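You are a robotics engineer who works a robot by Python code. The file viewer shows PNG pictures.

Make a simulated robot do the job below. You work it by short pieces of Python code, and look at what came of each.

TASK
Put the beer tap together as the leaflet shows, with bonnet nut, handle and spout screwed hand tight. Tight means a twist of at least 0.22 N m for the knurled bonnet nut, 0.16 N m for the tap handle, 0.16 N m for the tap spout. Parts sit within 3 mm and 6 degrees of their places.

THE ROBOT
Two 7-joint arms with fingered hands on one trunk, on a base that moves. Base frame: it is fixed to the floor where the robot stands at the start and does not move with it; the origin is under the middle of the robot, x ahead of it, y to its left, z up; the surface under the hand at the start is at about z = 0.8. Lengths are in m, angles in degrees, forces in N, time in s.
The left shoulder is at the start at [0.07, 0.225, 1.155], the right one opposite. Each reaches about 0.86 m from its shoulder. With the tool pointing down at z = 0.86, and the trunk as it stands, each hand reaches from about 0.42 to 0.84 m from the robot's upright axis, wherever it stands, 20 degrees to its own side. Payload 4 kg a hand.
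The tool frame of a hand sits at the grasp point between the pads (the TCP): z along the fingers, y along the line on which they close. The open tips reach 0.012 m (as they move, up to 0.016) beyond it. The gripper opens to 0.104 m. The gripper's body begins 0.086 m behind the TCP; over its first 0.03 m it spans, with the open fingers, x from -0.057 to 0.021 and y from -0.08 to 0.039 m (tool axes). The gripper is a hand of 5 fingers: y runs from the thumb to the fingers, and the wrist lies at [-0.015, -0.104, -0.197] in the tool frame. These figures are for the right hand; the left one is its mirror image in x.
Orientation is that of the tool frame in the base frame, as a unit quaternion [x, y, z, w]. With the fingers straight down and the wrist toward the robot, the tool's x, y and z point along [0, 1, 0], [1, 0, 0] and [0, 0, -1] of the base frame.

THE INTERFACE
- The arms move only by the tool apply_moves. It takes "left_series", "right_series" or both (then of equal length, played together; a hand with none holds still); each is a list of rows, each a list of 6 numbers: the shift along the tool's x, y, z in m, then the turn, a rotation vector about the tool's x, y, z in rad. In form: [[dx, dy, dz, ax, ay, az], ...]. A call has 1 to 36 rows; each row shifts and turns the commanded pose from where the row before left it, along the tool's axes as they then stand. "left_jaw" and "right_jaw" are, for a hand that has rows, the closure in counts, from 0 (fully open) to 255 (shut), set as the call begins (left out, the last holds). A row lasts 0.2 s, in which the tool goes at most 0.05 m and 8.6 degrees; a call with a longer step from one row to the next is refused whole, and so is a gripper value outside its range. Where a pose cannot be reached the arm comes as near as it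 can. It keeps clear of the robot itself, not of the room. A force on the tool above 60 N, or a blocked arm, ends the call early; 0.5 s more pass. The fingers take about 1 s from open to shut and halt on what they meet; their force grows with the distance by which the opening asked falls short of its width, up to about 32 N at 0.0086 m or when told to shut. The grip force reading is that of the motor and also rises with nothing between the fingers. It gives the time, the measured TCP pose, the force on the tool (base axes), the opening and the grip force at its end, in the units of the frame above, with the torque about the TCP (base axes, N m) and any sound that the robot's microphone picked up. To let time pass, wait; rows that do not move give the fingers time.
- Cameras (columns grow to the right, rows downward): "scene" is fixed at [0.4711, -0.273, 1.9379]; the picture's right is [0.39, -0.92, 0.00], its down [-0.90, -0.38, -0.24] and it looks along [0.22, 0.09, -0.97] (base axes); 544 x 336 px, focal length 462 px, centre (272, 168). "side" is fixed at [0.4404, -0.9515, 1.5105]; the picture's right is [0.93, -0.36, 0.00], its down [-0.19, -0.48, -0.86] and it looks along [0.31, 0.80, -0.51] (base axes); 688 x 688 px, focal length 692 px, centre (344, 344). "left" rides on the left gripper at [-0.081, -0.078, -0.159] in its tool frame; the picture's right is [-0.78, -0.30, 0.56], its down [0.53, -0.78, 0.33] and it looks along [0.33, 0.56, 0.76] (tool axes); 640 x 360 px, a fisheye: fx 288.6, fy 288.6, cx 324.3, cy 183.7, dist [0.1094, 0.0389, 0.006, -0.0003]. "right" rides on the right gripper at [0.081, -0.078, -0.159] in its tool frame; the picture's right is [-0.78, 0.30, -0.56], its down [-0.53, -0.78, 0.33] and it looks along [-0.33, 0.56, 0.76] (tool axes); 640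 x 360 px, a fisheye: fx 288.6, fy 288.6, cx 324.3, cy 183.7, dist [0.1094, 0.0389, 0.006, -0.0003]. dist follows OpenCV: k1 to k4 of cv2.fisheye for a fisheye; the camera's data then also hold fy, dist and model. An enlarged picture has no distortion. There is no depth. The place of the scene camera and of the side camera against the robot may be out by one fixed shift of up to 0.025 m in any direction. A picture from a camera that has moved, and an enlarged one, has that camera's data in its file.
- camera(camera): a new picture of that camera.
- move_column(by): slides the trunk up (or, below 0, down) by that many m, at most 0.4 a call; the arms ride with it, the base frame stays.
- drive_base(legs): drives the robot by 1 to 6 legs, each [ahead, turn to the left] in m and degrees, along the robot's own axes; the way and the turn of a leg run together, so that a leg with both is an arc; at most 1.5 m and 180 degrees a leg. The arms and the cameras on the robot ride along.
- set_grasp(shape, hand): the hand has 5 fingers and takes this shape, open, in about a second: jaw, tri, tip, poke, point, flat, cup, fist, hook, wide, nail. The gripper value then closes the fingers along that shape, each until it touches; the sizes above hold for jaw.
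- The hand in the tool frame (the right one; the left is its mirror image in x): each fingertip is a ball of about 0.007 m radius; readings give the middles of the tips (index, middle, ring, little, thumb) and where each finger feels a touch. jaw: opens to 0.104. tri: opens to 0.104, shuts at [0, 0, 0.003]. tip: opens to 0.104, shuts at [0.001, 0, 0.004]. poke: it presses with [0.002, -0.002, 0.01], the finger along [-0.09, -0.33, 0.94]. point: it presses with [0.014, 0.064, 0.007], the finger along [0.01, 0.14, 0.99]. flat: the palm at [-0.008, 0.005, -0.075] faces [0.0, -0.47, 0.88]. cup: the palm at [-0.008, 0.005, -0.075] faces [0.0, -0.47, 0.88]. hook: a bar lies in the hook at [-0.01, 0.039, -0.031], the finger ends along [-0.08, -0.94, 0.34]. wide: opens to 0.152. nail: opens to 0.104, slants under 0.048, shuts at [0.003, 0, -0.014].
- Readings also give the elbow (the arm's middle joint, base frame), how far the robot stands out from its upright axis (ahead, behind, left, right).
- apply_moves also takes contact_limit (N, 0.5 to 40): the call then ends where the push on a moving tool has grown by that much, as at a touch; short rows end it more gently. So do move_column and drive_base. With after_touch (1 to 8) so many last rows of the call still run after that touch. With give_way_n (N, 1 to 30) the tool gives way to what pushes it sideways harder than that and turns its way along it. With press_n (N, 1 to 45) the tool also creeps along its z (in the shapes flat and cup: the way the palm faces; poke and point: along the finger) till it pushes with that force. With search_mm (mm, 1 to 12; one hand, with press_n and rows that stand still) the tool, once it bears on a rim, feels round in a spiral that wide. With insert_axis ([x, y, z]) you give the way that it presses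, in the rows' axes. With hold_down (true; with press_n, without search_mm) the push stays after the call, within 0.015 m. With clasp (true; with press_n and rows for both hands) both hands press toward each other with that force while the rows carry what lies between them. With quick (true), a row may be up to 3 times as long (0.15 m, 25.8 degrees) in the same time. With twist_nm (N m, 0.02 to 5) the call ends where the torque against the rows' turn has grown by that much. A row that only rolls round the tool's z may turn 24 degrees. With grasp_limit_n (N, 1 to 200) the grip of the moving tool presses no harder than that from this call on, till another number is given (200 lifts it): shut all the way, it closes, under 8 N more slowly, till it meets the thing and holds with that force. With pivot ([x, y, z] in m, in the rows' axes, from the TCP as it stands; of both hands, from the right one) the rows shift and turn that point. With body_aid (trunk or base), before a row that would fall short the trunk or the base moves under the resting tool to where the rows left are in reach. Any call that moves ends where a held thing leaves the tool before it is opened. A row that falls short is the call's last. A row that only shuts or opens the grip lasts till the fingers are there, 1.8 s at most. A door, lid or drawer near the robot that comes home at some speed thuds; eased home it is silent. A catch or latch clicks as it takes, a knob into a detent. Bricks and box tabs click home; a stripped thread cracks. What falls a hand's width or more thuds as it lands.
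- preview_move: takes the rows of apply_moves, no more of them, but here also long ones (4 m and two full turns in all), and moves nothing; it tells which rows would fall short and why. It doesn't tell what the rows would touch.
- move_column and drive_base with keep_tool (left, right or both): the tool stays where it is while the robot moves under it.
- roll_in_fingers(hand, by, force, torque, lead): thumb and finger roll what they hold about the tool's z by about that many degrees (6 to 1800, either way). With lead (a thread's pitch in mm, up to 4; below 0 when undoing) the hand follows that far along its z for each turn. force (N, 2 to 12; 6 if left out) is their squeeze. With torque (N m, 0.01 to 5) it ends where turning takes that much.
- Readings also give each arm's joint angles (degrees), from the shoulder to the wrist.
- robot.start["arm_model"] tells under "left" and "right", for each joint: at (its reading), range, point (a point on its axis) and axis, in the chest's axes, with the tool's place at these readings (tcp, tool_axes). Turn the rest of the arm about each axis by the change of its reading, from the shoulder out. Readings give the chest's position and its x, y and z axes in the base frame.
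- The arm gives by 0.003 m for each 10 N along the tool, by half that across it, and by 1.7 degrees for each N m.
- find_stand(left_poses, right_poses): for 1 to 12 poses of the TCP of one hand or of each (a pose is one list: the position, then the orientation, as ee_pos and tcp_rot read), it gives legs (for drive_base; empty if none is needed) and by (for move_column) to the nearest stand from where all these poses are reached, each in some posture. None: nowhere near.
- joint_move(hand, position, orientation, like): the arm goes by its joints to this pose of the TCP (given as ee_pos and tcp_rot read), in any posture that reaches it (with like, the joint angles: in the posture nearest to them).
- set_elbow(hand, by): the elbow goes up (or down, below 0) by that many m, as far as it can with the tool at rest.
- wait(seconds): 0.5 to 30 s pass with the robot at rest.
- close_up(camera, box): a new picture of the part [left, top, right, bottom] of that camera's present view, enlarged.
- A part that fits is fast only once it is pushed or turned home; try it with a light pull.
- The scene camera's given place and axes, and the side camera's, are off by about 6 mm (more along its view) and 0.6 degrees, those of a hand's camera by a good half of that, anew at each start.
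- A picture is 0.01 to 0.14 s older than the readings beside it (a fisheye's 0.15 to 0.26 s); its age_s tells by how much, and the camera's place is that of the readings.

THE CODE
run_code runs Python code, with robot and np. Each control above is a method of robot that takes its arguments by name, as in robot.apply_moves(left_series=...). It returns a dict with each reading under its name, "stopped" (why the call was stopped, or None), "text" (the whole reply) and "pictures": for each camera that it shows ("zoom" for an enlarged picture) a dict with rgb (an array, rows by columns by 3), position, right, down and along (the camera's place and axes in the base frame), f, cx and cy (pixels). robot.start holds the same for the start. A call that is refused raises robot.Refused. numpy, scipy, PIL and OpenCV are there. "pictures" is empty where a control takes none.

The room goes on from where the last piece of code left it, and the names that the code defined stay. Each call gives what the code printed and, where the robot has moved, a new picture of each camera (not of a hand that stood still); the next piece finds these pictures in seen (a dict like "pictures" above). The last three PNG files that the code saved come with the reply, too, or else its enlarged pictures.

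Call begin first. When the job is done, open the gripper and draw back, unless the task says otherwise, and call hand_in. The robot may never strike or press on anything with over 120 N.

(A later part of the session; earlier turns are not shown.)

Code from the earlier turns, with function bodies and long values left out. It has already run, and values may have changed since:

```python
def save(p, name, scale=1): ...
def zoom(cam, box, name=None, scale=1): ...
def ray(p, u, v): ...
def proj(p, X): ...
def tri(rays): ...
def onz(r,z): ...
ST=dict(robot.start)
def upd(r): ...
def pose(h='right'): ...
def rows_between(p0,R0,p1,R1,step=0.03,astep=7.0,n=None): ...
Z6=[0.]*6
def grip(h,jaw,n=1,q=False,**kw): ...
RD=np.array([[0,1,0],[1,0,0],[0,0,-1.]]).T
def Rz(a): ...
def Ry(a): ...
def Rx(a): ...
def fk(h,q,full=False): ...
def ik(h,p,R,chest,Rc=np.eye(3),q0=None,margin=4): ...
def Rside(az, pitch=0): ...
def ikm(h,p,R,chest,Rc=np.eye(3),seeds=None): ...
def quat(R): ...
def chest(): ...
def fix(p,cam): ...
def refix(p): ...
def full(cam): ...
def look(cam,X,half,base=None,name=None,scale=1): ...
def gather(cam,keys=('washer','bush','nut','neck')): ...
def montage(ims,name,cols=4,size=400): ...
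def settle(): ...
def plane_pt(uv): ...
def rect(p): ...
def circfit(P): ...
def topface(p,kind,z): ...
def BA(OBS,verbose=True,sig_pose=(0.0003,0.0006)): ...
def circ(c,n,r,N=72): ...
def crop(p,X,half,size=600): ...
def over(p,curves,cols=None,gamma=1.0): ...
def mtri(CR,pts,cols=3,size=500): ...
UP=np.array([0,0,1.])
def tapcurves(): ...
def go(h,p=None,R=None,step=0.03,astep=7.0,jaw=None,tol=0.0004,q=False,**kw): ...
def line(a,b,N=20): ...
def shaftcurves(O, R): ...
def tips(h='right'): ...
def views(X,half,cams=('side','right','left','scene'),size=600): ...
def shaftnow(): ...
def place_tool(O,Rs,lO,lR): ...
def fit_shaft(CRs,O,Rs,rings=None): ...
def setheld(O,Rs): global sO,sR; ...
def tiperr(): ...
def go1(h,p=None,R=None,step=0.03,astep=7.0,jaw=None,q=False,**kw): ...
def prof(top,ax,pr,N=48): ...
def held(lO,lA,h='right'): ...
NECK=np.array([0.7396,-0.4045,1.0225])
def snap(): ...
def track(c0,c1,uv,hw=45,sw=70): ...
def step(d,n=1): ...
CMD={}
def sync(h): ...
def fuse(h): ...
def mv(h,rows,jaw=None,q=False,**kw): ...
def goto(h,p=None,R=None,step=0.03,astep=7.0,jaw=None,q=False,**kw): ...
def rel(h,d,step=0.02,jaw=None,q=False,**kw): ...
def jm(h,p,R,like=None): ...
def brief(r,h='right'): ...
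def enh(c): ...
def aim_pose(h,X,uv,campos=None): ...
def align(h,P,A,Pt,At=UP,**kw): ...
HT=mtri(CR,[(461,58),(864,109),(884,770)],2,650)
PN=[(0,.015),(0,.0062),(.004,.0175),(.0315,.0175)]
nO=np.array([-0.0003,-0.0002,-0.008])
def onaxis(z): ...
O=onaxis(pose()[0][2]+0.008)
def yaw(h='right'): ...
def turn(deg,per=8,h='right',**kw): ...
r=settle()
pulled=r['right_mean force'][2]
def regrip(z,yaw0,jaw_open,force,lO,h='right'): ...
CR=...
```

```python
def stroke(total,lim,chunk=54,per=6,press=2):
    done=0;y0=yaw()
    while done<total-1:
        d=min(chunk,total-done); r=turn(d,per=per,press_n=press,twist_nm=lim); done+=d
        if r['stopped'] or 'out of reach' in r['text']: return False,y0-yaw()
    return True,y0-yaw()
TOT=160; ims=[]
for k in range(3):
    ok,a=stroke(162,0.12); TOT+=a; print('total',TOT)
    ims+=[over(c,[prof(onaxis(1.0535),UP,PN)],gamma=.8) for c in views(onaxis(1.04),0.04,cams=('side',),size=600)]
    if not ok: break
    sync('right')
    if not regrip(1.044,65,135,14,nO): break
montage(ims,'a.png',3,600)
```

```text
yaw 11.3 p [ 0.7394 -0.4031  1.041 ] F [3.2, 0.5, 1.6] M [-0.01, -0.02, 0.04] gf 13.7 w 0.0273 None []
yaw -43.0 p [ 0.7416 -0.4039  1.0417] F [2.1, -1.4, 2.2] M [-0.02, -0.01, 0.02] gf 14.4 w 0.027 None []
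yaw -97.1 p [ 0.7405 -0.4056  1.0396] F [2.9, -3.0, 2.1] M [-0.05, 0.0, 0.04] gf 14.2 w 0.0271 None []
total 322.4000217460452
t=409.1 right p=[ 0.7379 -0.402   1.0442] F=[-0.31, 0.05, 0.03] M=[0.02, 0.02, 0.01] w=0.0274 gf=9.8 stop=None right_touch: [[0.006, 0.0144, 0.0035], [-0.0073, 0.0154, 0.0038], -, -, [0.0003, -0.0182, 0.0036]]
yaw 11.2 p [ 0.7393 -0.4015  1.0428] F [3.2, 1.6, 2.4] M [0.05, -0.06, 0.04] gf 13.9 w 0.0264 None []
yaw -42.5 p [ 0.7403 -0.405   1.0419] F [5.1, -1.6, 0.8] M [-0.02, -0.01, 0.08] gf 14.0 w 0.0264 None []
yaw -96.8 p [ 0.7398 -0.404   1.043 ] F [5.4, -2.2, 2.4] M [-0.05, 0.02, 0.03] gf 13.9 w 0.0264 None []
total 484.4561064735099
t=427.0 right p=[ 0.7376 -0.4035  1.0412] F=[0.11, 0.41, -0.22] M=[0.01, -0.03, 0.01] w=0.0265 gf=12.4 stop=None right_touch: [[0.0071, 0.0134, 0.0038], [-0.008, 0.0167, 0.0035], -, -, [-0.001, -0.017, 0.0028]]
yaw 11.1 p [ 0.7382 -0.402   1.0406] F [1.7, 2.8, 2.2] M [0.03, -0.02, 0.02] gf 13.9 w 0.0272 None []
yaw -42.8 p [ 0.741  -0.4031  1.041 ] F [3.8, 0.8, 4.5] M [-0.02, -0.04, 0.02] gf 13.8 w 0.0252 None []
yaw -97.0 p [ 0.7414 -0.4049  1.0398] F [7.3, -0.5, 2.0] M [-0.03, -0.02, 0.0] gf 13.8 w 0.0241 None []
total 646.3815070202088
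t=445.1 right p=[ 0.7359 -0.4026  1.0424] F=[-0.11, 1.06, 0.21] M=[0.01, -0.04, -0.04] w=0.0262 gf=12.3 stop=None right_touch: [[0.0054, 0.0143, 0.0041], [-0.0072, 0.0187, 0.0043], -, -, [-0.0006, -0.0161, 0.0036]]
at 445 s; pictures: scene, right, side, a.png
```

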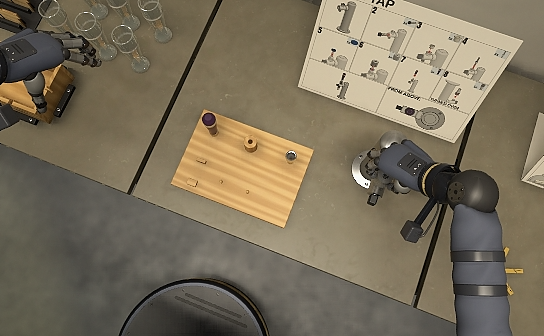

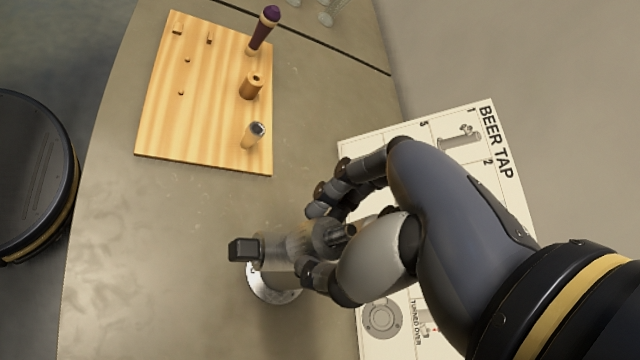

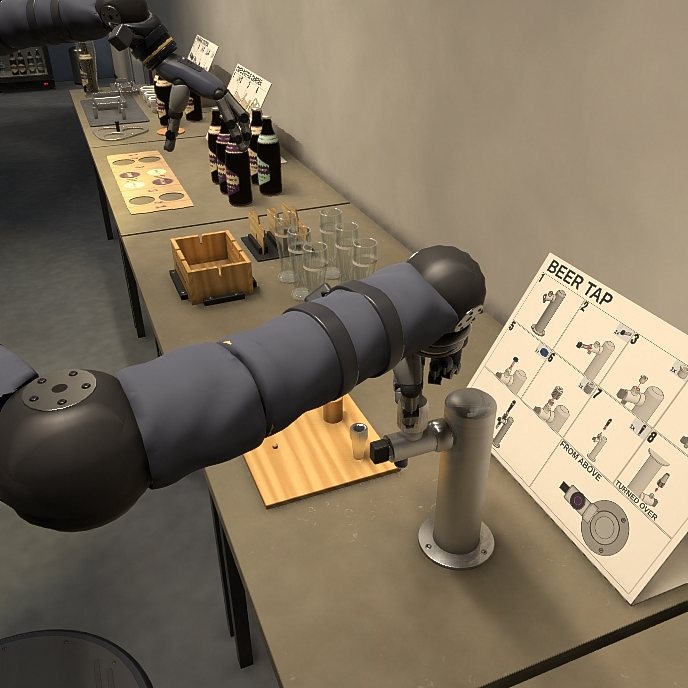

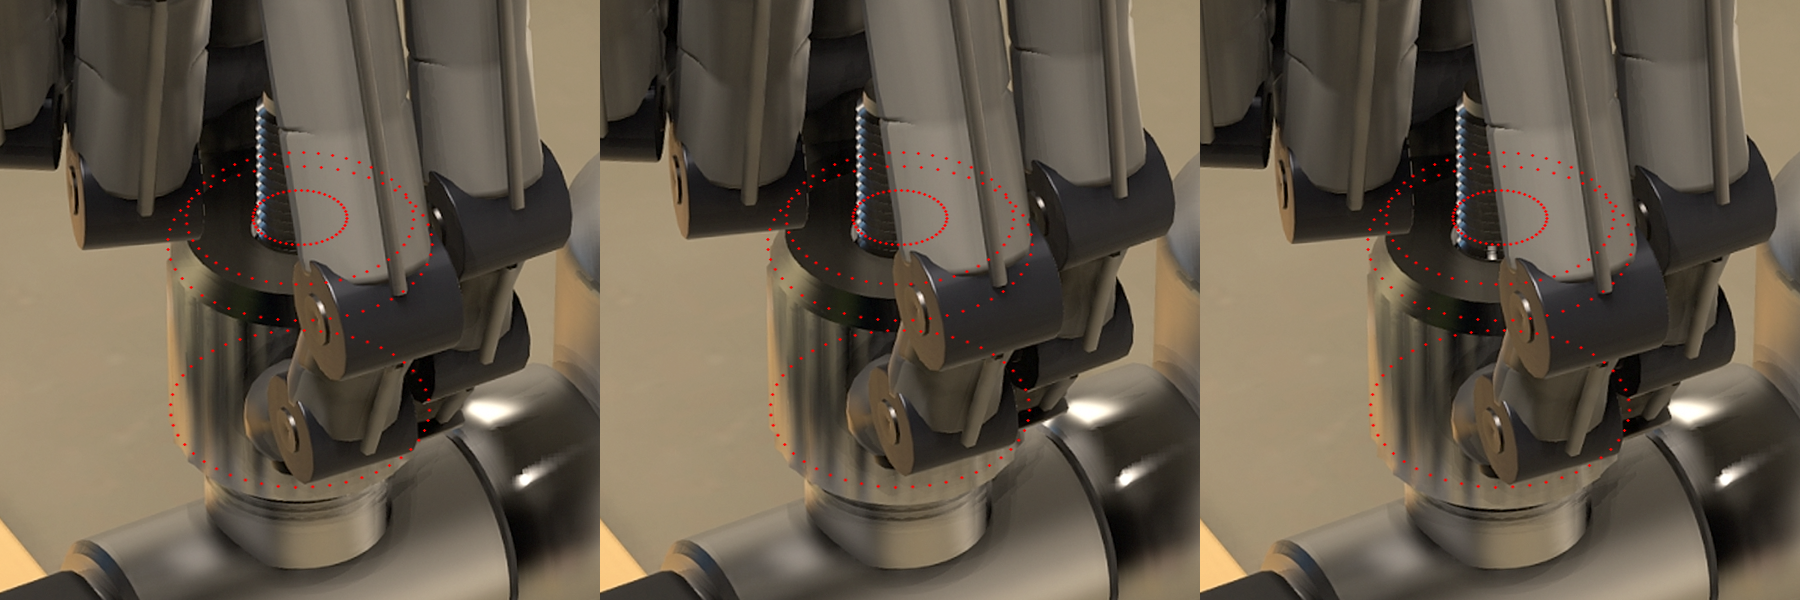

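```python
def recenter(target,R,h='right',n=3):
    # average a few free readings to learn the commanded pose, then go to target
    sync(h)
    for k in range(n):
        goto(h,np.array(target)+[0,0,0.002*(1 if k%2==0 else -1)],R,q=True)
    goto(h,target,R,q=True)
def regrip(z,yaw0,jaw_open,force,lO,h='right'):
    grip(h,jaw_open,n=1,q=True); settle(); sync(h)
    c=CMD[h]; cur=yaw(h); n=max(1,int(np.ceil(abs(yaw0-cur)/10)))
    rows=[]; p0,R0=c[0].copy(),c[1].copy()
    for i in range(1,n+1):
        Ri=Rz(cur+(yaw0-cur)*i/n)@RD; pi=onaxis(c[0][2]+(z-c[0][2])*i/n)-Ri@np.array([lO[0],lO[1],0])
        rows+=rows_between(p0,R0,pi,Ri,n=2); p0,R0=pi,Ri
    for i in range(0,len(rows),36):
        r=mv(h,rows[i:i+36],q=True,contact_limit=4)
        if r['stopped']: brief(r); return False
    for dz in (0.002,-0.001,0): goto(h,pi+[0,0,dz],Ri,q=True)
    r=grip(h,255,n=3,grasp_limit_n=force,q=True); brief(r); return True
ims=[]
for k in range(4):
    if not regrip(1.042,65,135,14,nO): break
    ok,a=stroke(162,0.12); TOT+=a; print('total',TOT)
    ims+=[over(c,[prof(onaxis(1.0535),UP,PN)],gamma=.8) for c in views(onaxis(1.04),0.04,cams=('side',),size=600)]
    if not ok: break
montage(ims,'a.png',2,600)
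```

```text
t=451.1 right p=[ 0.7381 -0.4046  1.0425] F=[-0.15, 0.21, -0.01] M=[0.02, 0.01, 0.02] w=0.0272 gf=13.7 stop=None right_touch: [[0.0077, 0.0144, 0.0032], [-0.0077, 0.0148, 0.0035], -, -, [0.0014, -0.0185, 0.0024]]
yaw 11.2 p [ 0.7401 -0.4046  1.0407] F [1.6, 0.2, 2.3] M [-0.01, -0.01, 0.04] gf 14.5 w 0.0279 None []
yaw -43.0 p [ 0.7402 -0.4048  1.0408] F [1.6, -1.3, 1.5] M [-0.03, -0.03, -0.01] gf 14.1 w 0.0263 None []
yaw -96.8 p [ 0.7393 -0.4057  1.0417] F [-1.1, -3.7, 1.4] M [-0.04, 0.0, 0.0] gf 14.0 w 0.026 None []
total 808.1898347471588
t=470.4 right p=[ 0.7397 -0.404   1.0406] F=[0.49, 1.21, -0.2] M=[0.04, -0.02, 0.03] w=0.0251 gf=13.4 stop=None right_touch: [[0.0081, 0.0135, 0.0043], [-0.006, 0.0154, 0.0044], -, -, [-0.0004, -0.0178, 0.0034]]
yaw 10.9 p [ 0.7394 -0.4042  1.0404] F [2.1, 0.8, 1.7] M [0.0, -0.01, 0.02] gf 14.0 w 0.0252 None []
yaw -43.1 p [ 0.7399 -0.4056  1.0394] F [2.7, -0.8, 1.8] M [-0.04, -0.03, 0.0] gf 14.0 w 0.0244 None []
yaw -97.2 p [ 0.7394 -0.4059  1.0393] F [2.0, -0.9, 1.4] M [0.02, 0.01, 0.01] gf 14.0 w 0.024 None []
total 970.4554223422961
t=489.8 right p=[ 0.7386 -0.4038  1.0402] F=[-0.12, 0.13, 0.01] M=[0.01, 0.03, -0.03] w=0.0275 gf=11.5 stop=None right_touch: [[0.0083, 0.015, 0.0042], [-0.007, 0.0148, 0.0029], -, -, [-0.0007, -0.0183, 0.0029]]
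yaw 11.0 p [ 0.739  -0.4035  1.0399] F [1.4, 2.7, 2.3] M [0.03, -0.03, 0.03] gf 13.7 w 0.0256 None []
yaw -43.1 p [ 0.7392 -0.4048  1.0408] F [2.3, 1.6, 2.2] M [0.01, 0.0, 0.03] gf 14.2 w 0.0256 None []
yaw -97.3 p [ 0.7391 -0.4054  1.0417] F [3.2, -1.0, 1.5] M [-0.02, 0.02, 0.02] gf 14.5 w 0.0256 None []
total 1132.3635778272617
t=510.0 right p=[ 0.7407 -0.4037  1.0412] F=[-0.31, -0.2, 0.03] M=[0.02, 0.03, 0.01] w=0.0258 gf=14.3 stop=None right_touch: [[0.0059, 0.0163, 0.0036], [-0.0067, 0.0148, 0.0042], -, -, [-0.0007, -0.0175, 0.0033]]
yaw 10.8 p [ 0.741  -0.4038  1.0408] F [0.7, -0.3, 1.3] M [0.01, -0.01, 0.08] gf 13.8 w 0.0255 None []
yaw -43.2 p [ 0.7402 -0.4046  1.0417] F [-0.1, -2.5, 1.8] M [-0.03, -0.01, 0.0] gf 13.5 w 0.0251 None []
yaw -97.2 p [ 0.7403 -0.4045  1.0413] F [0.7, -2.1, 3.2] M [-0.03, 0.01, 0.02] gf 14.3 w 0.0254 None []
total 1294.878261604244
at 517 s; pictures: scene, right, side, a.png
```

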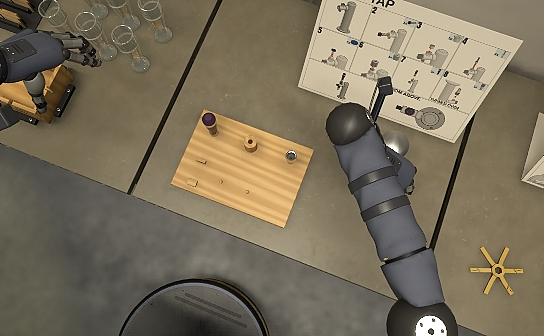

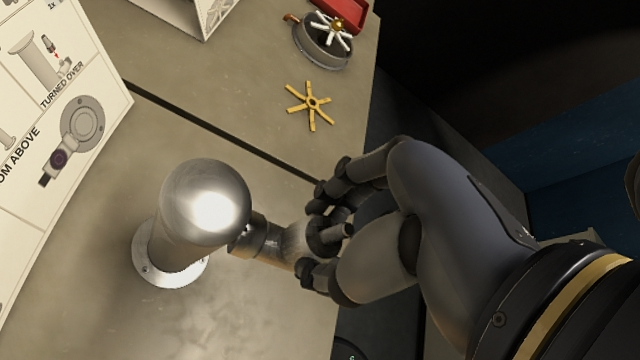

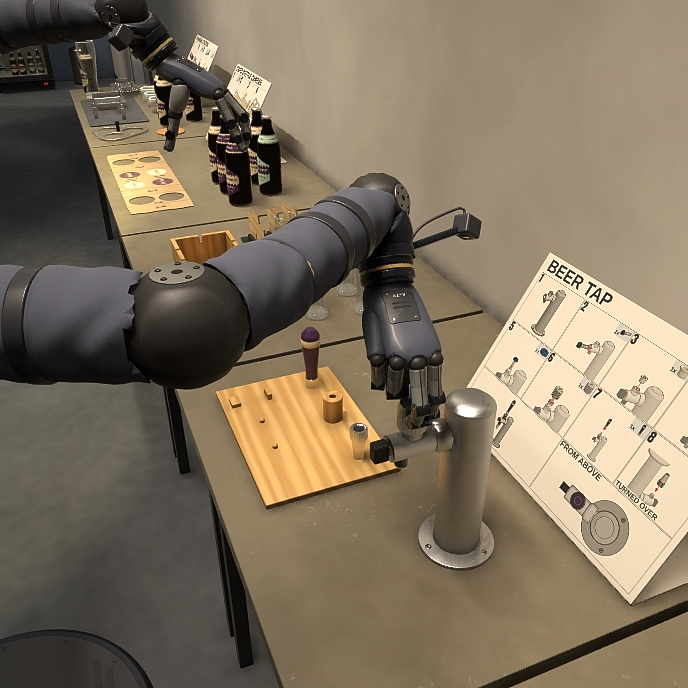

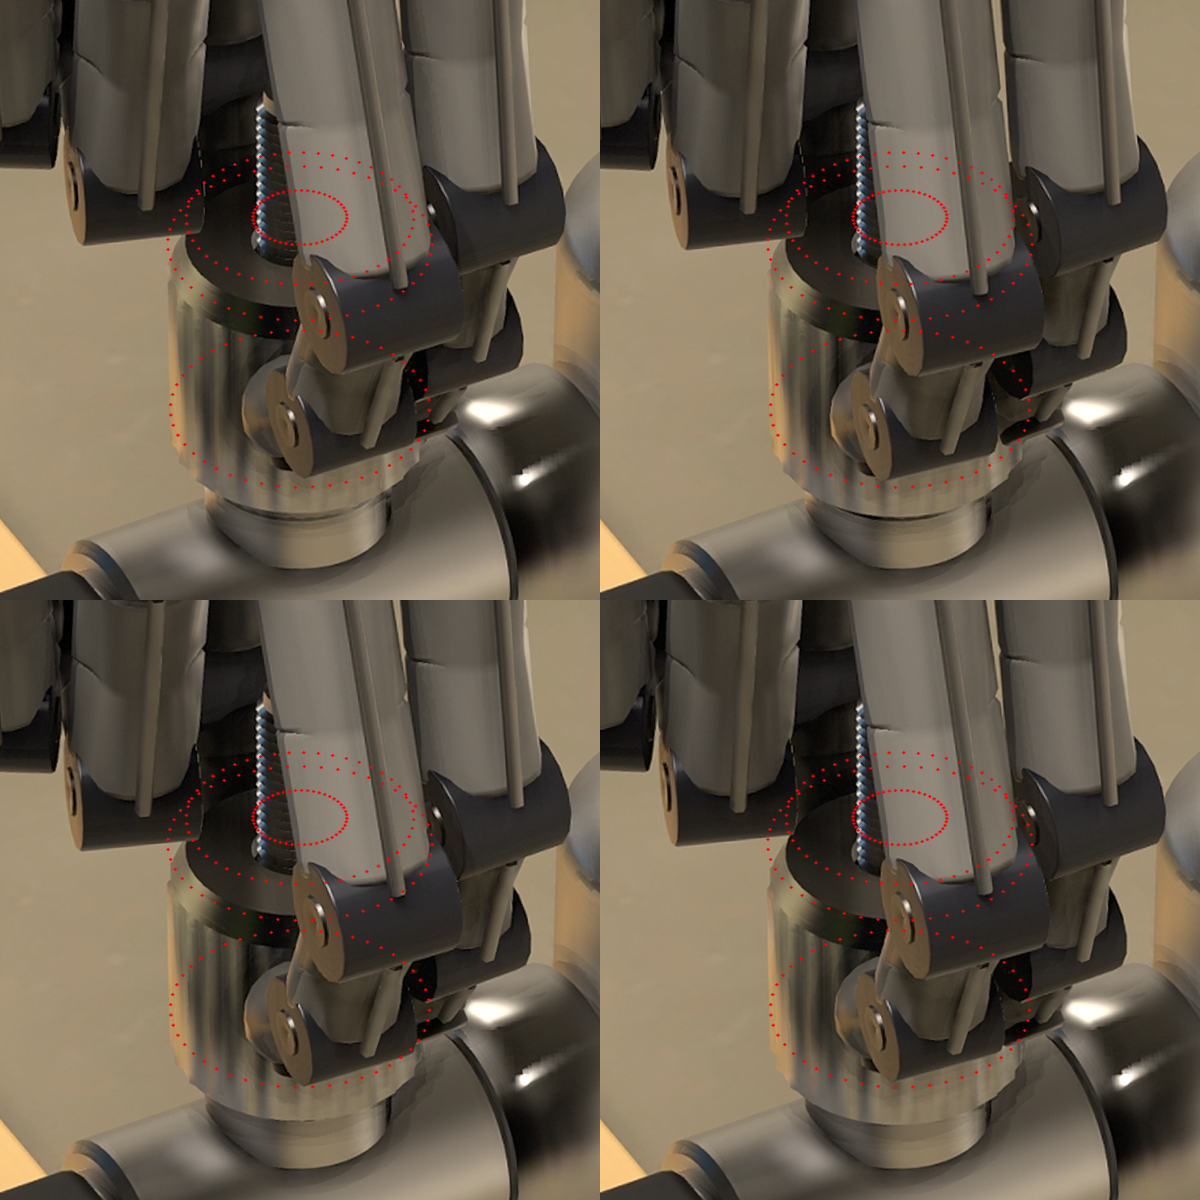

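```python
ims=[]
for k in range(3):
    if not regrip(1.0405,65,135,16,nO): break
    ok,a=stroke(162,0.12,per=5); TOT+=a; print('total',TOT)
    ims+=[over(c,[prof(onaxis(1.0535),UP,PN)],gamma=.8) for c in views(onaxis(1.04),0.04,cams=('side',),size=600)]
    if not ok: break
montage(ims,'a.png',3,600)
```

```text
t=529.8 right p=[ 0.7387 -0.4051  1.041 ] F=[0.43, 0.95, 0.25] M=[0.07, 0.01, 0.04] w=0.0264 gf=15.9 stop=None right_touch: [[0.0077, 0.0166, 0.0035], [-0.0076, 0.0172, 0.0043], -, -, [0.0001, -0.0159, 0.0033]]
yaw 11.2 p [ 0.7404 -0.4038  1.0396] F [1.7, 3.4, 1.3] M [0.03, -0.07, 0.09] gf 15.5 w 0.026 None []
yaw -42.8 p [ 0.7398 -0.4033  1.0397] F [4.3, 3.4, 3.0] M [0.0, -0.05, 0.14] gf 15.4 w 0.0256 None []
yaw -76.9 p [ 0.7401 -0.4038  1.0398] F [2.5, 0.7, 0.6] M [0.02, -0.01, 0.3] gf 15.9 w 0.0252 stopped in row 8 (right hand): the torque grew by the amount asked; the commanded pose is now the measured one []
total 1436.5991930250814
at 538 s; pictures: scene, right, side, a.png
```

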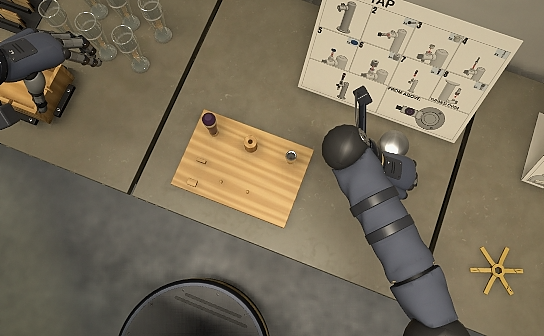

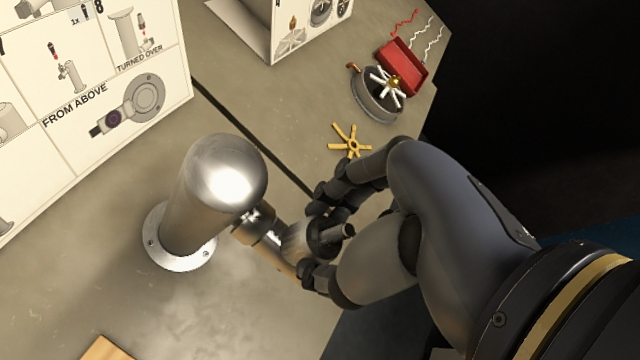

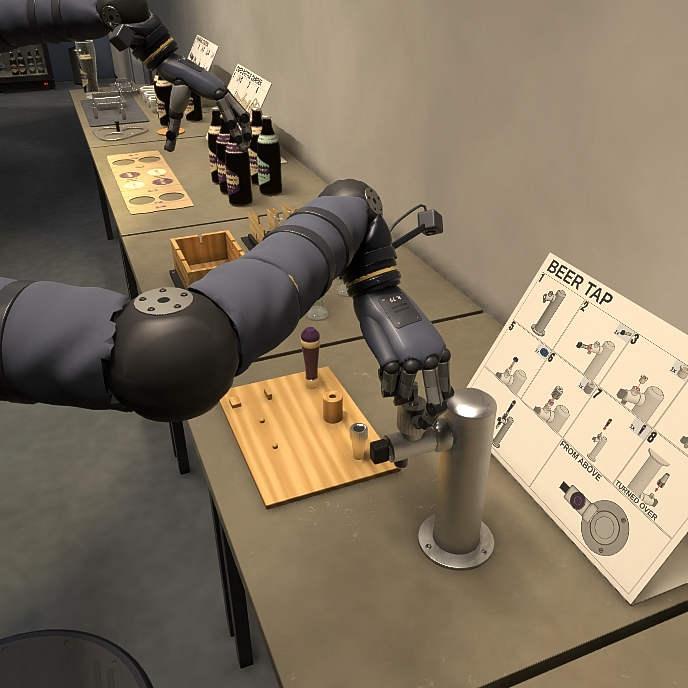

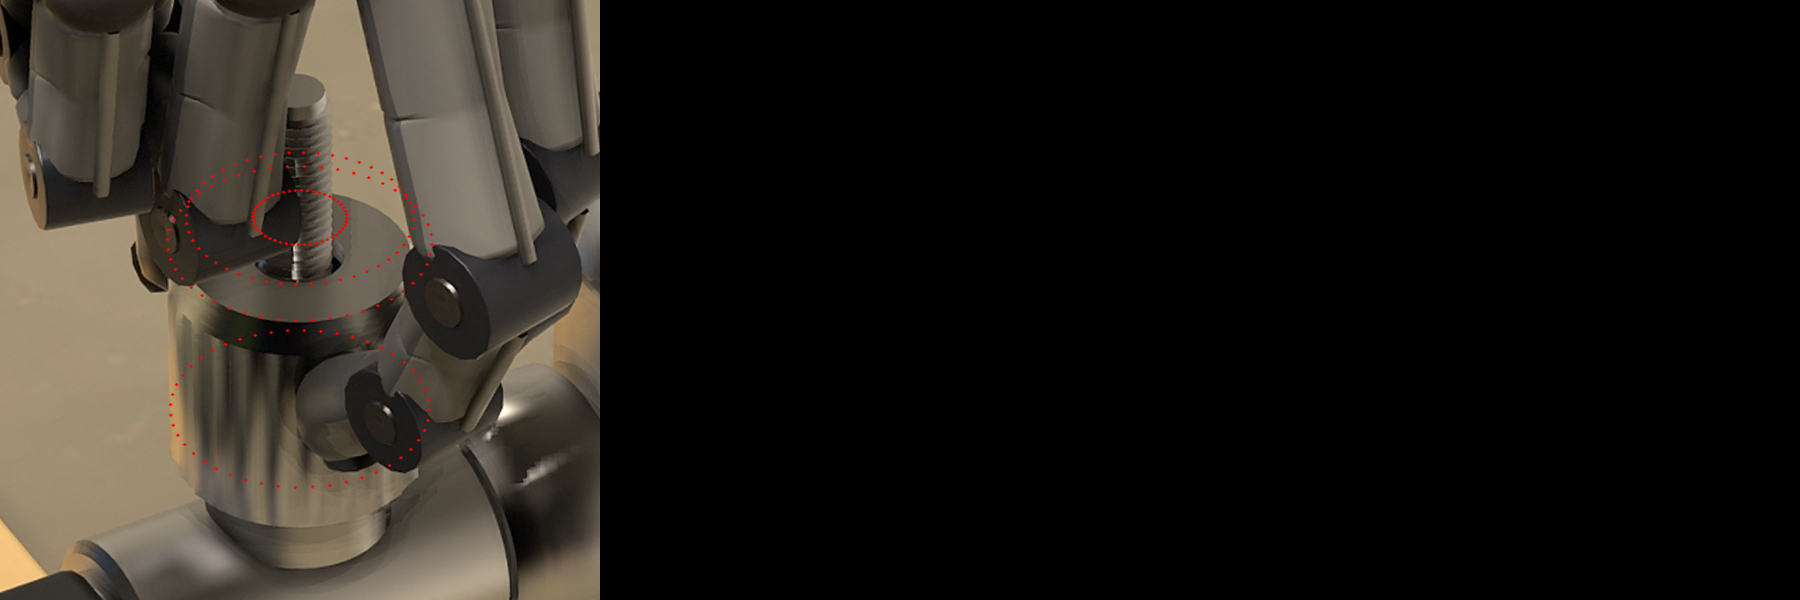

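```python
def meanM(h='right',n=12):
    Ms=[];Fs=[]
    for i in range(n):
        r=upd(robot.apply_moves(**{h+'_series':[Z6]})) if False else upd(robot.wait(seconds=0.5)); Ms.append(ST[h+'_moment']);Fs.append(ST[h+'_contact_force'])
    Ms=np.array(Ms); print('M',Ms.mean(0).round(3),'+-',(Ms.std(0)/np.sqrt(n)).round(3),'F',np.mean(Fs,0).round(2),'Mz series',Ms[:,2], [l for l in r['text'].split('\n') if 'touch' in l]); return Ms.mean(0),np.mean(Fs,0)
meanM(n=8)
```

```text
M [ 0.023 -0.027  0.244] +- [0.006 0.008 0.017] F [2.69 1.25 0.09] Mz series [0.31 0.29 0.3  0.24 0.23 0.19 0.18 0.21] ['right_touch: [[0.0061, 0.0148, 0.0046], [-0.0057, 0.0153, 0.0043], -, -, [0.0026, -0.0181, 0.0036]]']
at 542 s; pictures: scene, side
```

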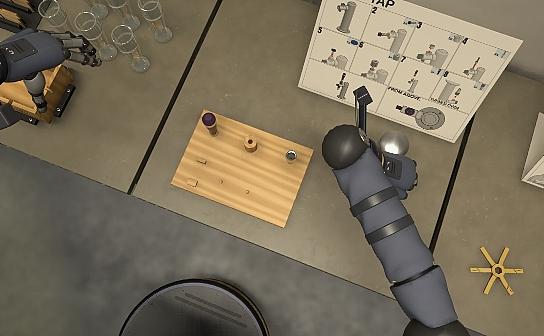

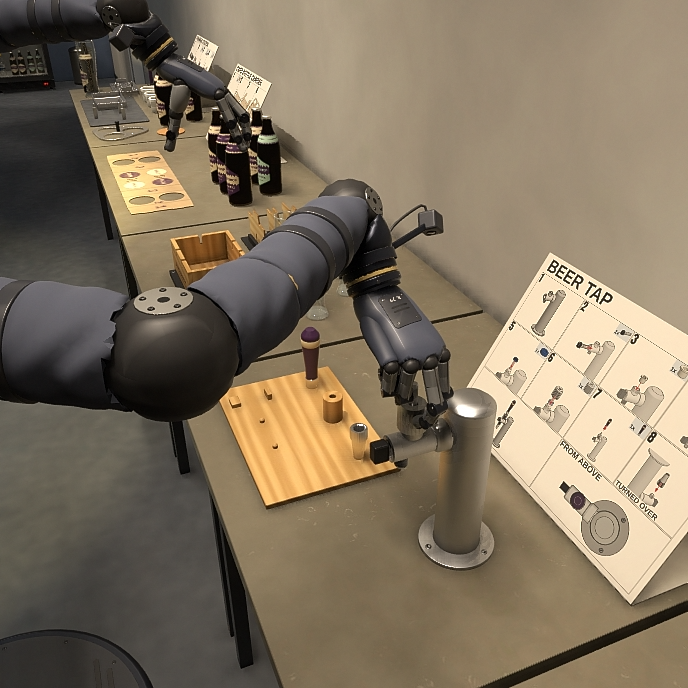

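```python
regrip(1.040,30,135,26,nO); grip('right',255,n=4,q=True)
def ramp(target,stepdeg=1.5,maxdeg=60,h='right',sign=1):
    tot=0;log=[];hi=0
    while tot<maxdeg:
        r=mv(h,[[0,0,0,0,0,np.radians(stepdeg)]],q=True); tot+=stepdeg
        m=sign*ST[h+'_moment'][2]; log.append((tot,m))
        if any(w in r['text'] for w in ('sound','crack','heard')): print(r['text']); break
        if len(log)>1 and (log[-1][1]+log[-2][1])/2>=target or m>target+0.06: break
    print(log, ST[h+'_contact_force'],ST[h+'_grip_force']); return log
log=ramp(0.35)
meanM(n=4)
```

```text
t=552.8 right p=[ 0.7388 -0.4045  1.039 ] F=[0.28, 0.59, -0.07] M=[0.03, 0.0, -0.04] w=0.0232 gf=26.3 stop=None right_touch: [[0.0083, 0.0156, 0.0033], [-0.0088, 0.0153, 0.0033], -, -, [-0.0001, -0.0173, 0.0034]]
[(1.5, -0.03), (3.0, -0.01), (4.5, 0.06), (6.0, 0.07), (7.5, 0.12), (9.0, 0.13), (10.5, 0.2), (12.0, 0.22), (13.5, 0.28), (15.0, 0.28), (16.5, 0.32), (18.0, 0.34), (19.5, 0.31), (21.0, 0.32), (22.5, 0.33), (24.0, 0.34), (25.5, 0.35), (27.0, 0.37)] [0.6, 2.9, 0.0] 25.6
M [0.005 0.015 0.335] +- [0.009 0.006 0.003] F [ 1.08  2.58 -0.25] Mz series [0.33 0.34 0.34 0.33] ['right_touch: [[0.0089, 0.0144, 0.0044], [-0.0085, 0.0158, 0.0031], -, -, [0.0011, -0.0177, 0.0034]]']
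at 564 s; pictures: scene, right, side
```

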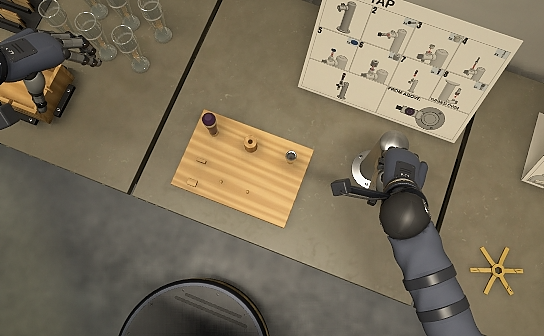

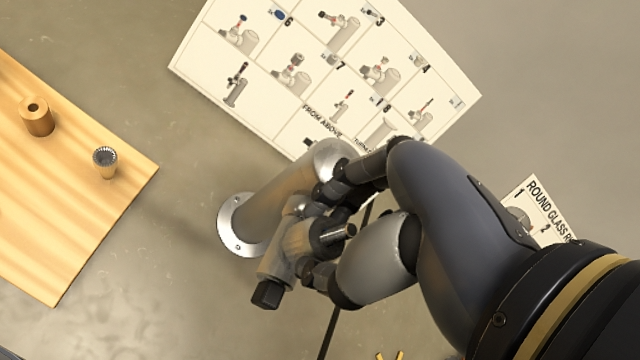

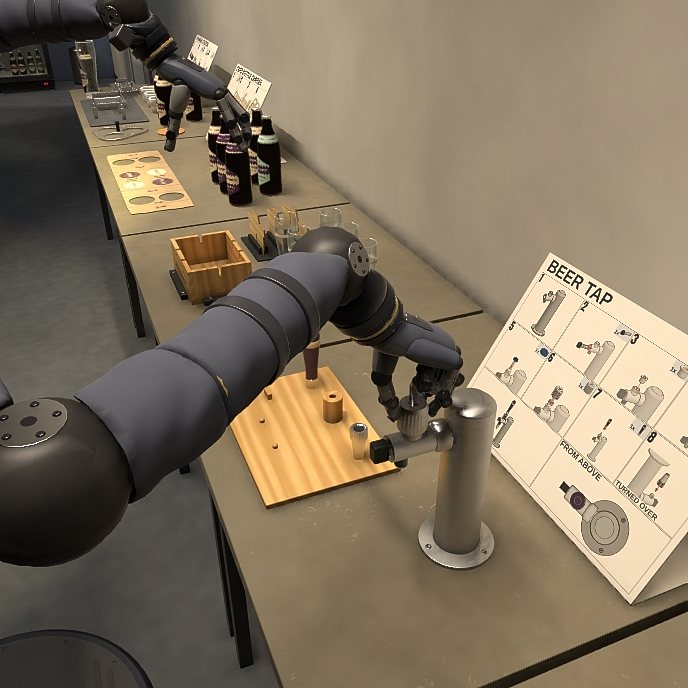

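```python
turn(-10,per=3); grip('right',135,n=2); settle(); sync('right')
rel('right',[0,0,0.07],step=0.008); settle()
CR=views(onaxis(1.04),0.045,cams=('side','right'),size=600)
r=upd(robot.move_column(by=0.07)); sync('right'); sync('left')
go1('right',(0.68,-0.22,1.12),Rz(45)@RD)
RH=Rz(50)@RD
go1('right',HT+[0,0,0.07],RH)
PH=[(0,.0075),(.017,.0163),(.029,.0163),(.096,.011),(.112,.0105)]
CR+=views(HT-[0,0,0.05],0.075,cams=('side','right','left'),size=600); montage([over(c,[prof(HT,UP,PH)],gamma=.8) for c in CR],'a.png',3,600)
```

```text
yaw 13.2 p [ 0.7418 -0.4049  1.0406] F [2.4, -0.1, 0.1] M [-0.02, -0.02, 0.05] gf 25.7 w 0.0215 None []
t=566.8 right p=[ 0.7395 -0.4035  1.0401] F=[0.71, 0.22, -0.47] M=[0.01, 0.03, 0.0] w=0.0499 gf=0.2 stop=None 
t=569.5 right p=[ 0.7388 -0.4042  1.1092] F=[0.2, 0.5, 0.3] M=[-0.01, 0.0, 0.01] w=0.0499 gf=0.1 stop=None 
right p [ 0.679  -0.2191  1.124 ] err [-1.   0.9  4. ] F [-0.2, -0.07, -0.19] q [85.4, 44.9, -81.3, 105.2, 77.3, -60.8, 18.3] None []
right p [ 0.7495 -0.0006  0.9944] err [-1.   2.7  0.3] F [-0.05, -0.04, -0.17] q [76.4, 4.1, -87.5, 62.1, 70.0, -48.5, 12.1] None []
at 577 s; pictures: scene, right, left, side, a.png
```

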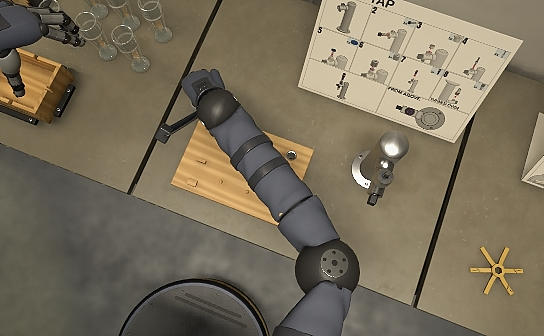

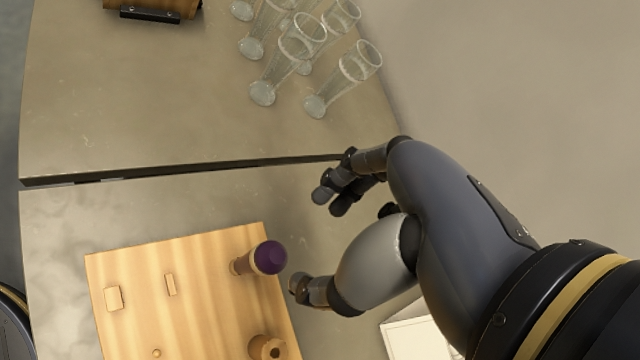

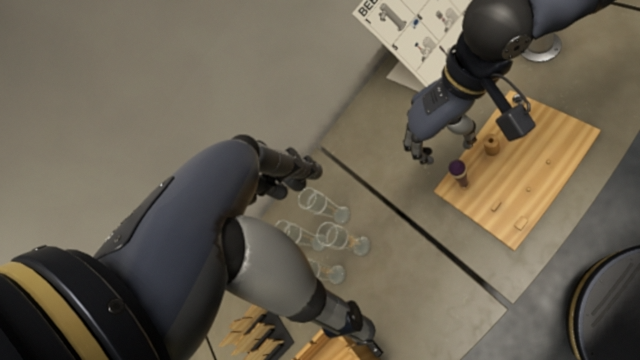

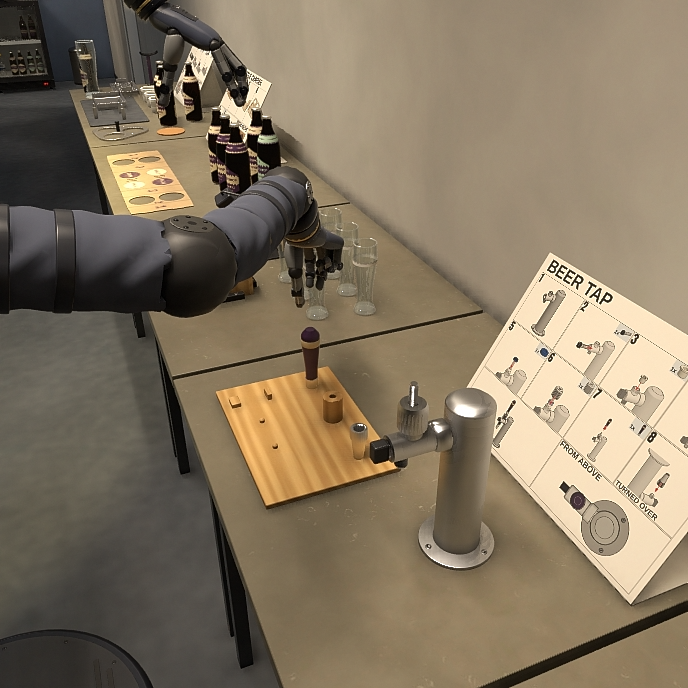

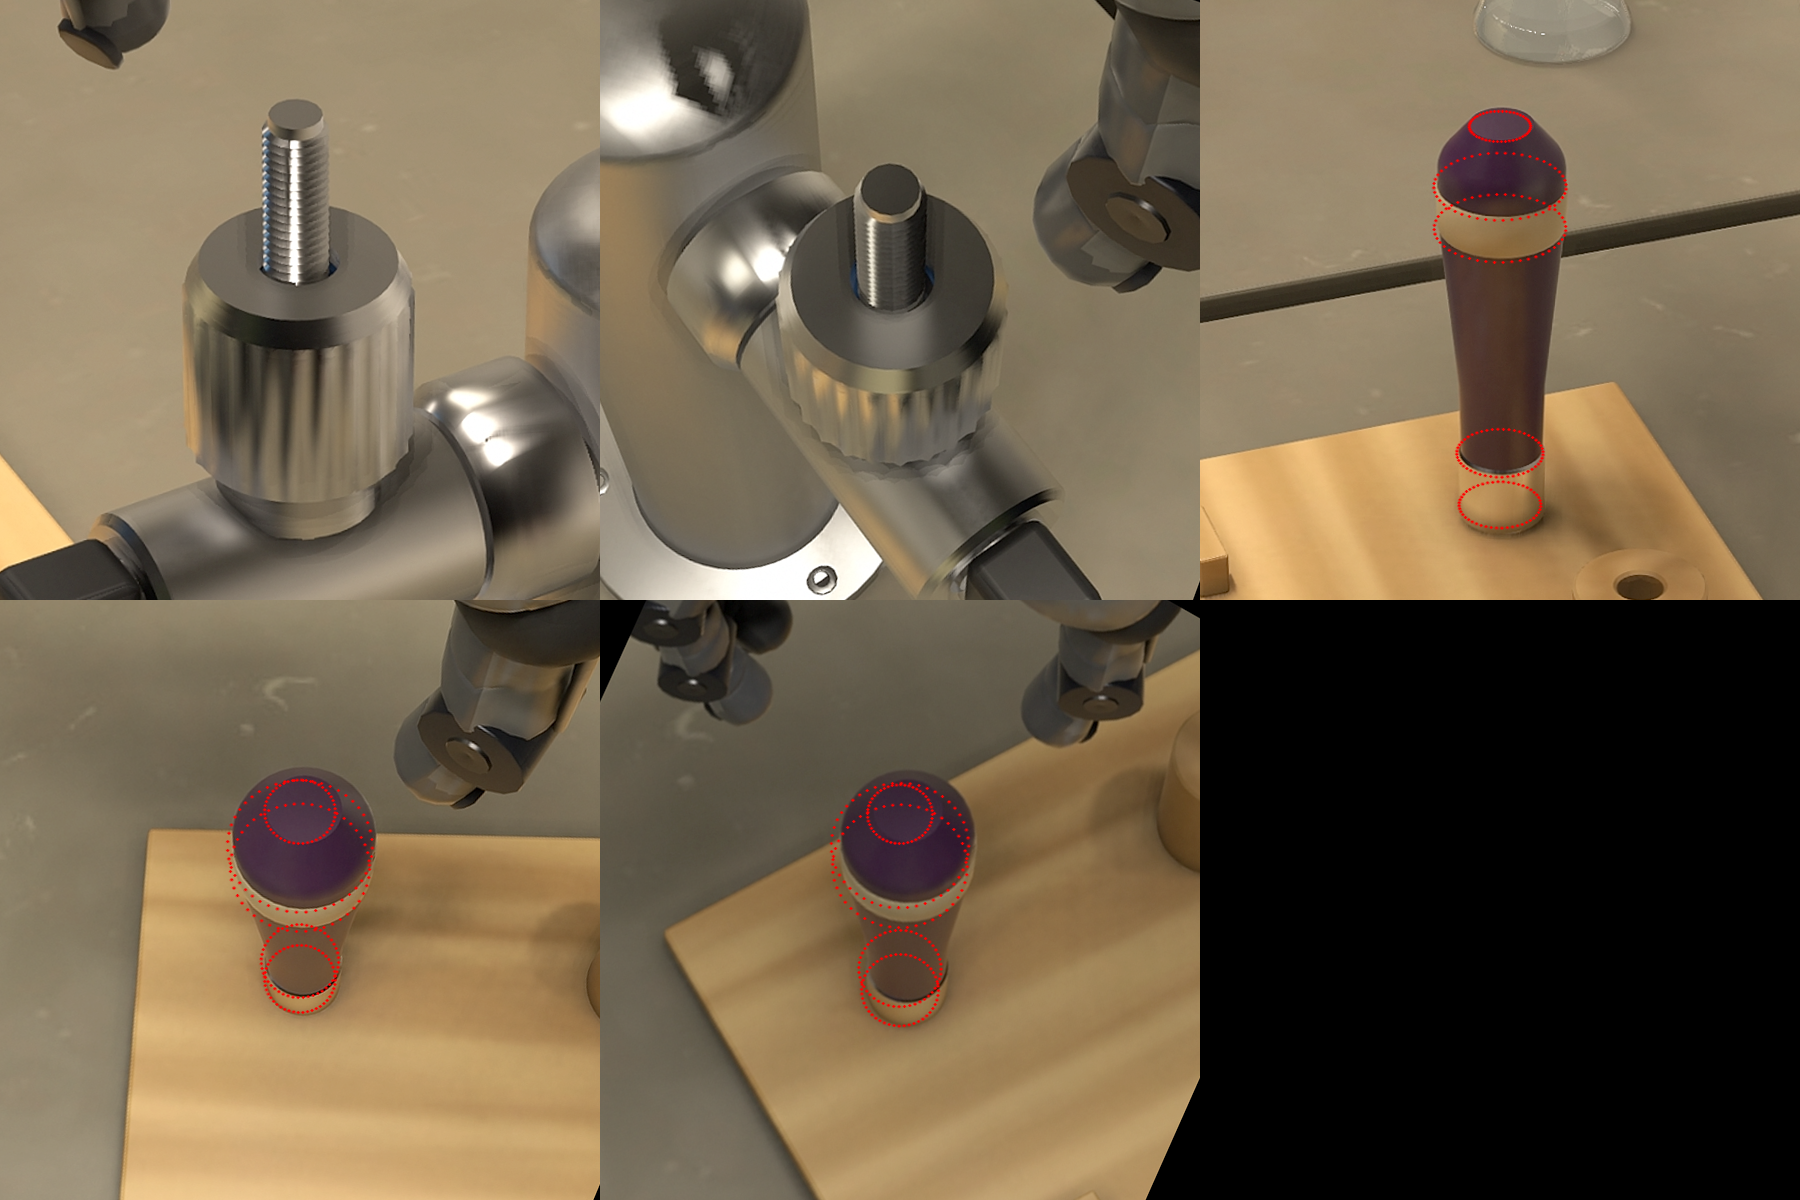

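```python
STOP=onaxis(1.0733)+[-0.0003,0.0005,0]
HT=np.array([0.7505,-0.0042,0.9248]); PH=[(0,.008),(.017,.016),(.029,.016),(.096,.011),(.113,.0105)]
hO=np.array([-0.0002,0.0,0.0035-0.022])
PG=HT-RH@hO
go1('right',PG+[0,0,0.04],RH,step=0.015,jaw=135,contact_limit=3)
go1('right',PG,RH,step=0.006,contact_limit=2)
print(tips()[[0,1,4]]-HT)
CR=views(HT-[0,0,0.02],0.045,cams=('side','right','left'),size=600); montage([over(c,[prof(HT,UP,PH)],gamma=.8) for c in CR],'a.png',3,600)
```

```text
right p [ 0.75   -0.0041  0.9481] err [-0.3 -0.   1.8] F [-0.1, -0.28, -0.14] q [72.1, 2.8, -89.2, 57.6, 68.8, -43.8, 9.8] None []
right p [ 0.7483 -0.0039  0.9072] err [-2.   0.2  0.9] F [0.25, 0.14, 0.34] q [68.2, 0.9, -89.4, 52.5, 68.1, -40.3, 6.7] None []
[[ 0.012   0.0309 -0.0217]
 [ 0.0251  0.0195 -0.0219]
 [-0.0231 -0.0257 -0.0212]]
at 582 s; pictures: scene, right, side, a.png
```

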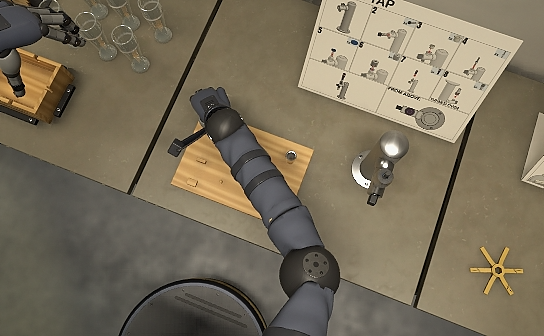

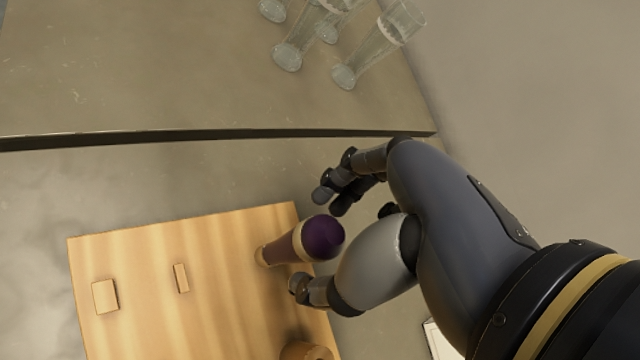

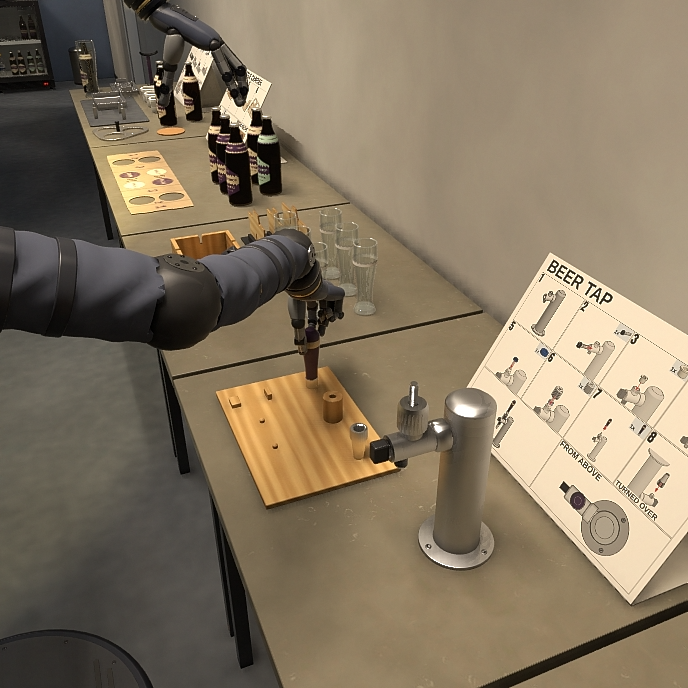

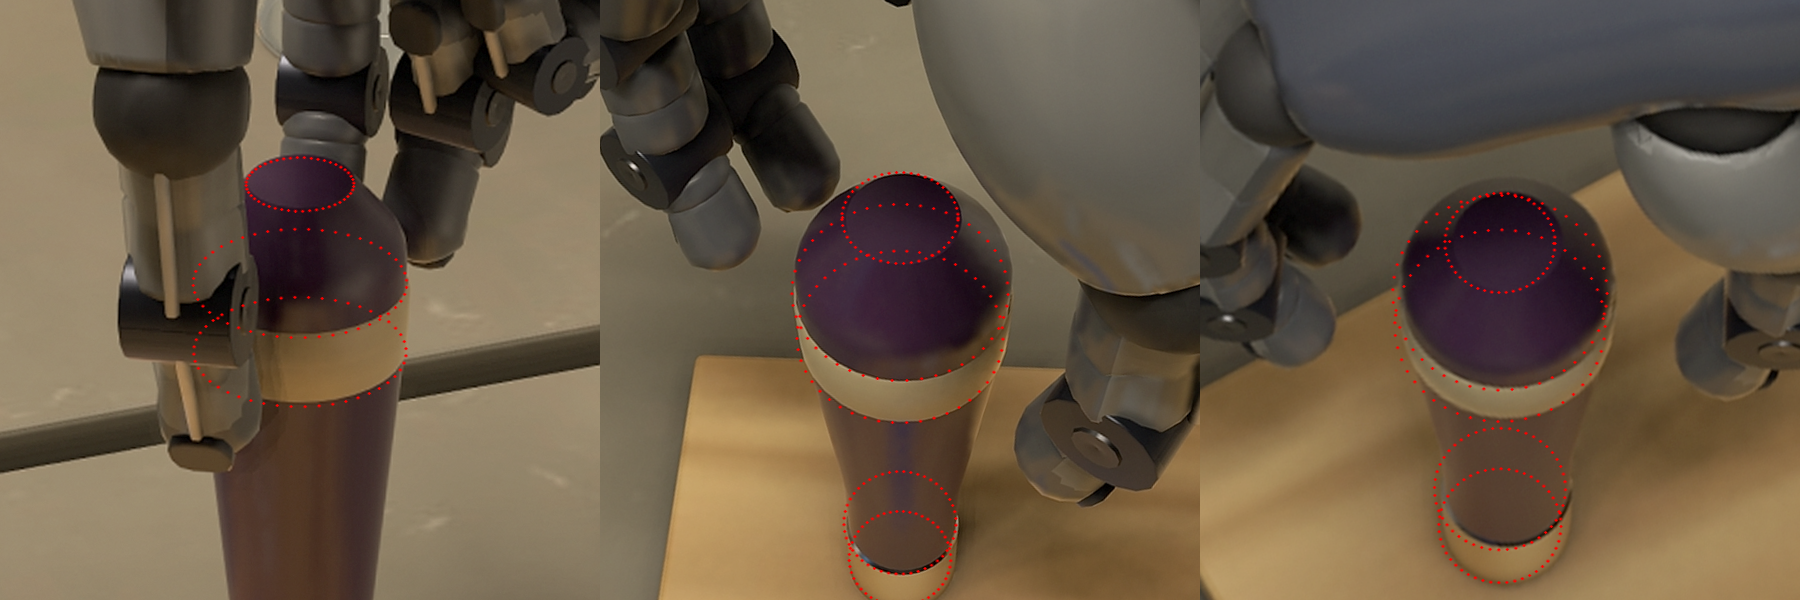

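```python
rel('right',[0.0013,-0.0003,0],q=True); sync('right') if False else None
r=grip('right',255,n=5,grasp_limit_n=12); print(ST['right_fingertips'])
r=rel('right',[0,0,0.03],step=0.004,contact_limit=8); r=settle(); brief(r)
CR=views(HT-[0,0,0.025],0.075,cams=('side','left'),size=600); ims=[over(c,[prof(HT+[0,0,.03],UP,PH)],gamma=.8) for c in CR]
if ST['right_grip_width']>0.015:
    go1('right',(0.71,-0.12,1.10),RH,step=0.02)
    go1('right',(0.71,-0.25,1.19),RH,step=0.02)
    go1('right',STOP+[0,0,0.113+0.015]-RH@hO,RH,step=0.02)
    CR=views(STOP+[0,0,0.055],0.08,cams=('side','right'),size=600); ims+=[over(c,[prof(STOP+[0,0,.128],UP,PH)],gamma=.8) for c in CR]
montage(ims,'a.png',2,600)
```

```text
t=584.7 right p=[ 0.7517 -0.0055  0.9066] F=[0.09, 0.06, 0.12] M=[0.01, 0.02, 0.02] w=0.0237 gf=9.1 stop=None right_touch: [[0.0056, 0.0139, 0.0032], [-0.0072, 0.0135, 0.0045], -, -, [-0.0003, -0.0158, 0.0031]]
[[0.0085, 0.0194, 0.0038], [-0.0087, 0.0178, 0.0041], [-0.025, -0.0072, -0.062], [-0.0364, -0.0078, -0.0667], [0.0001, -0.0207, 0.0035]]
t=586.7 right p=[ 0.7512 -0.0057  0.937 ] F=[-0.2, 0.6, -1.7] M=[0.0, 0.02, 0.02] w=0.0237 gf=11.8 stop=None right_touch: [[0.0058, 0.0143, 0.0026], [-0.0071, 0.014, 0.0034], -, -, [-0.001, -0.0145, 0.0031]]
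t=587.2 right p=[ 0.7512 -0.0055  0.9369] F=[0.32, 0.48, -0.5] M=[-0.03, -0.01, 0.0] w=0.0237 gf=12.0 stop=None right_touch: [[0.0059, 0.0149, 0.0022], [-0.007, 0.0144, 0.0038], -, -, [-0.0003, -0.0154, 0.0029]]
right p [ 0.7107 -0.1213  1.1008] err [ 0.7 -1.3  0.8] F [-0.19, 0.09, -0.66] q [83.8, 27.8, -82.9, 91.0, 75.0, -58.4, 16.0] None []
right p [ 0.7092 -0.2497  1.1916] err [-0.8  0.3  1.6] F [0.08, 0.05, -0.93] q [89.6, 44.6, -75.5, 94.8, 90.1, -67.1, 1.3] None []
right p [ 0.7383 -0.4054  1.1811] err [-0.5 -1.4 -1.7] F [-0.35, -0.23, -0.53] q [86.1, 56.1, -71.5, 81.9, 100.6, -70.7, -24.5] None []
at 596 s; pictures: scene, right, side, a.png
```

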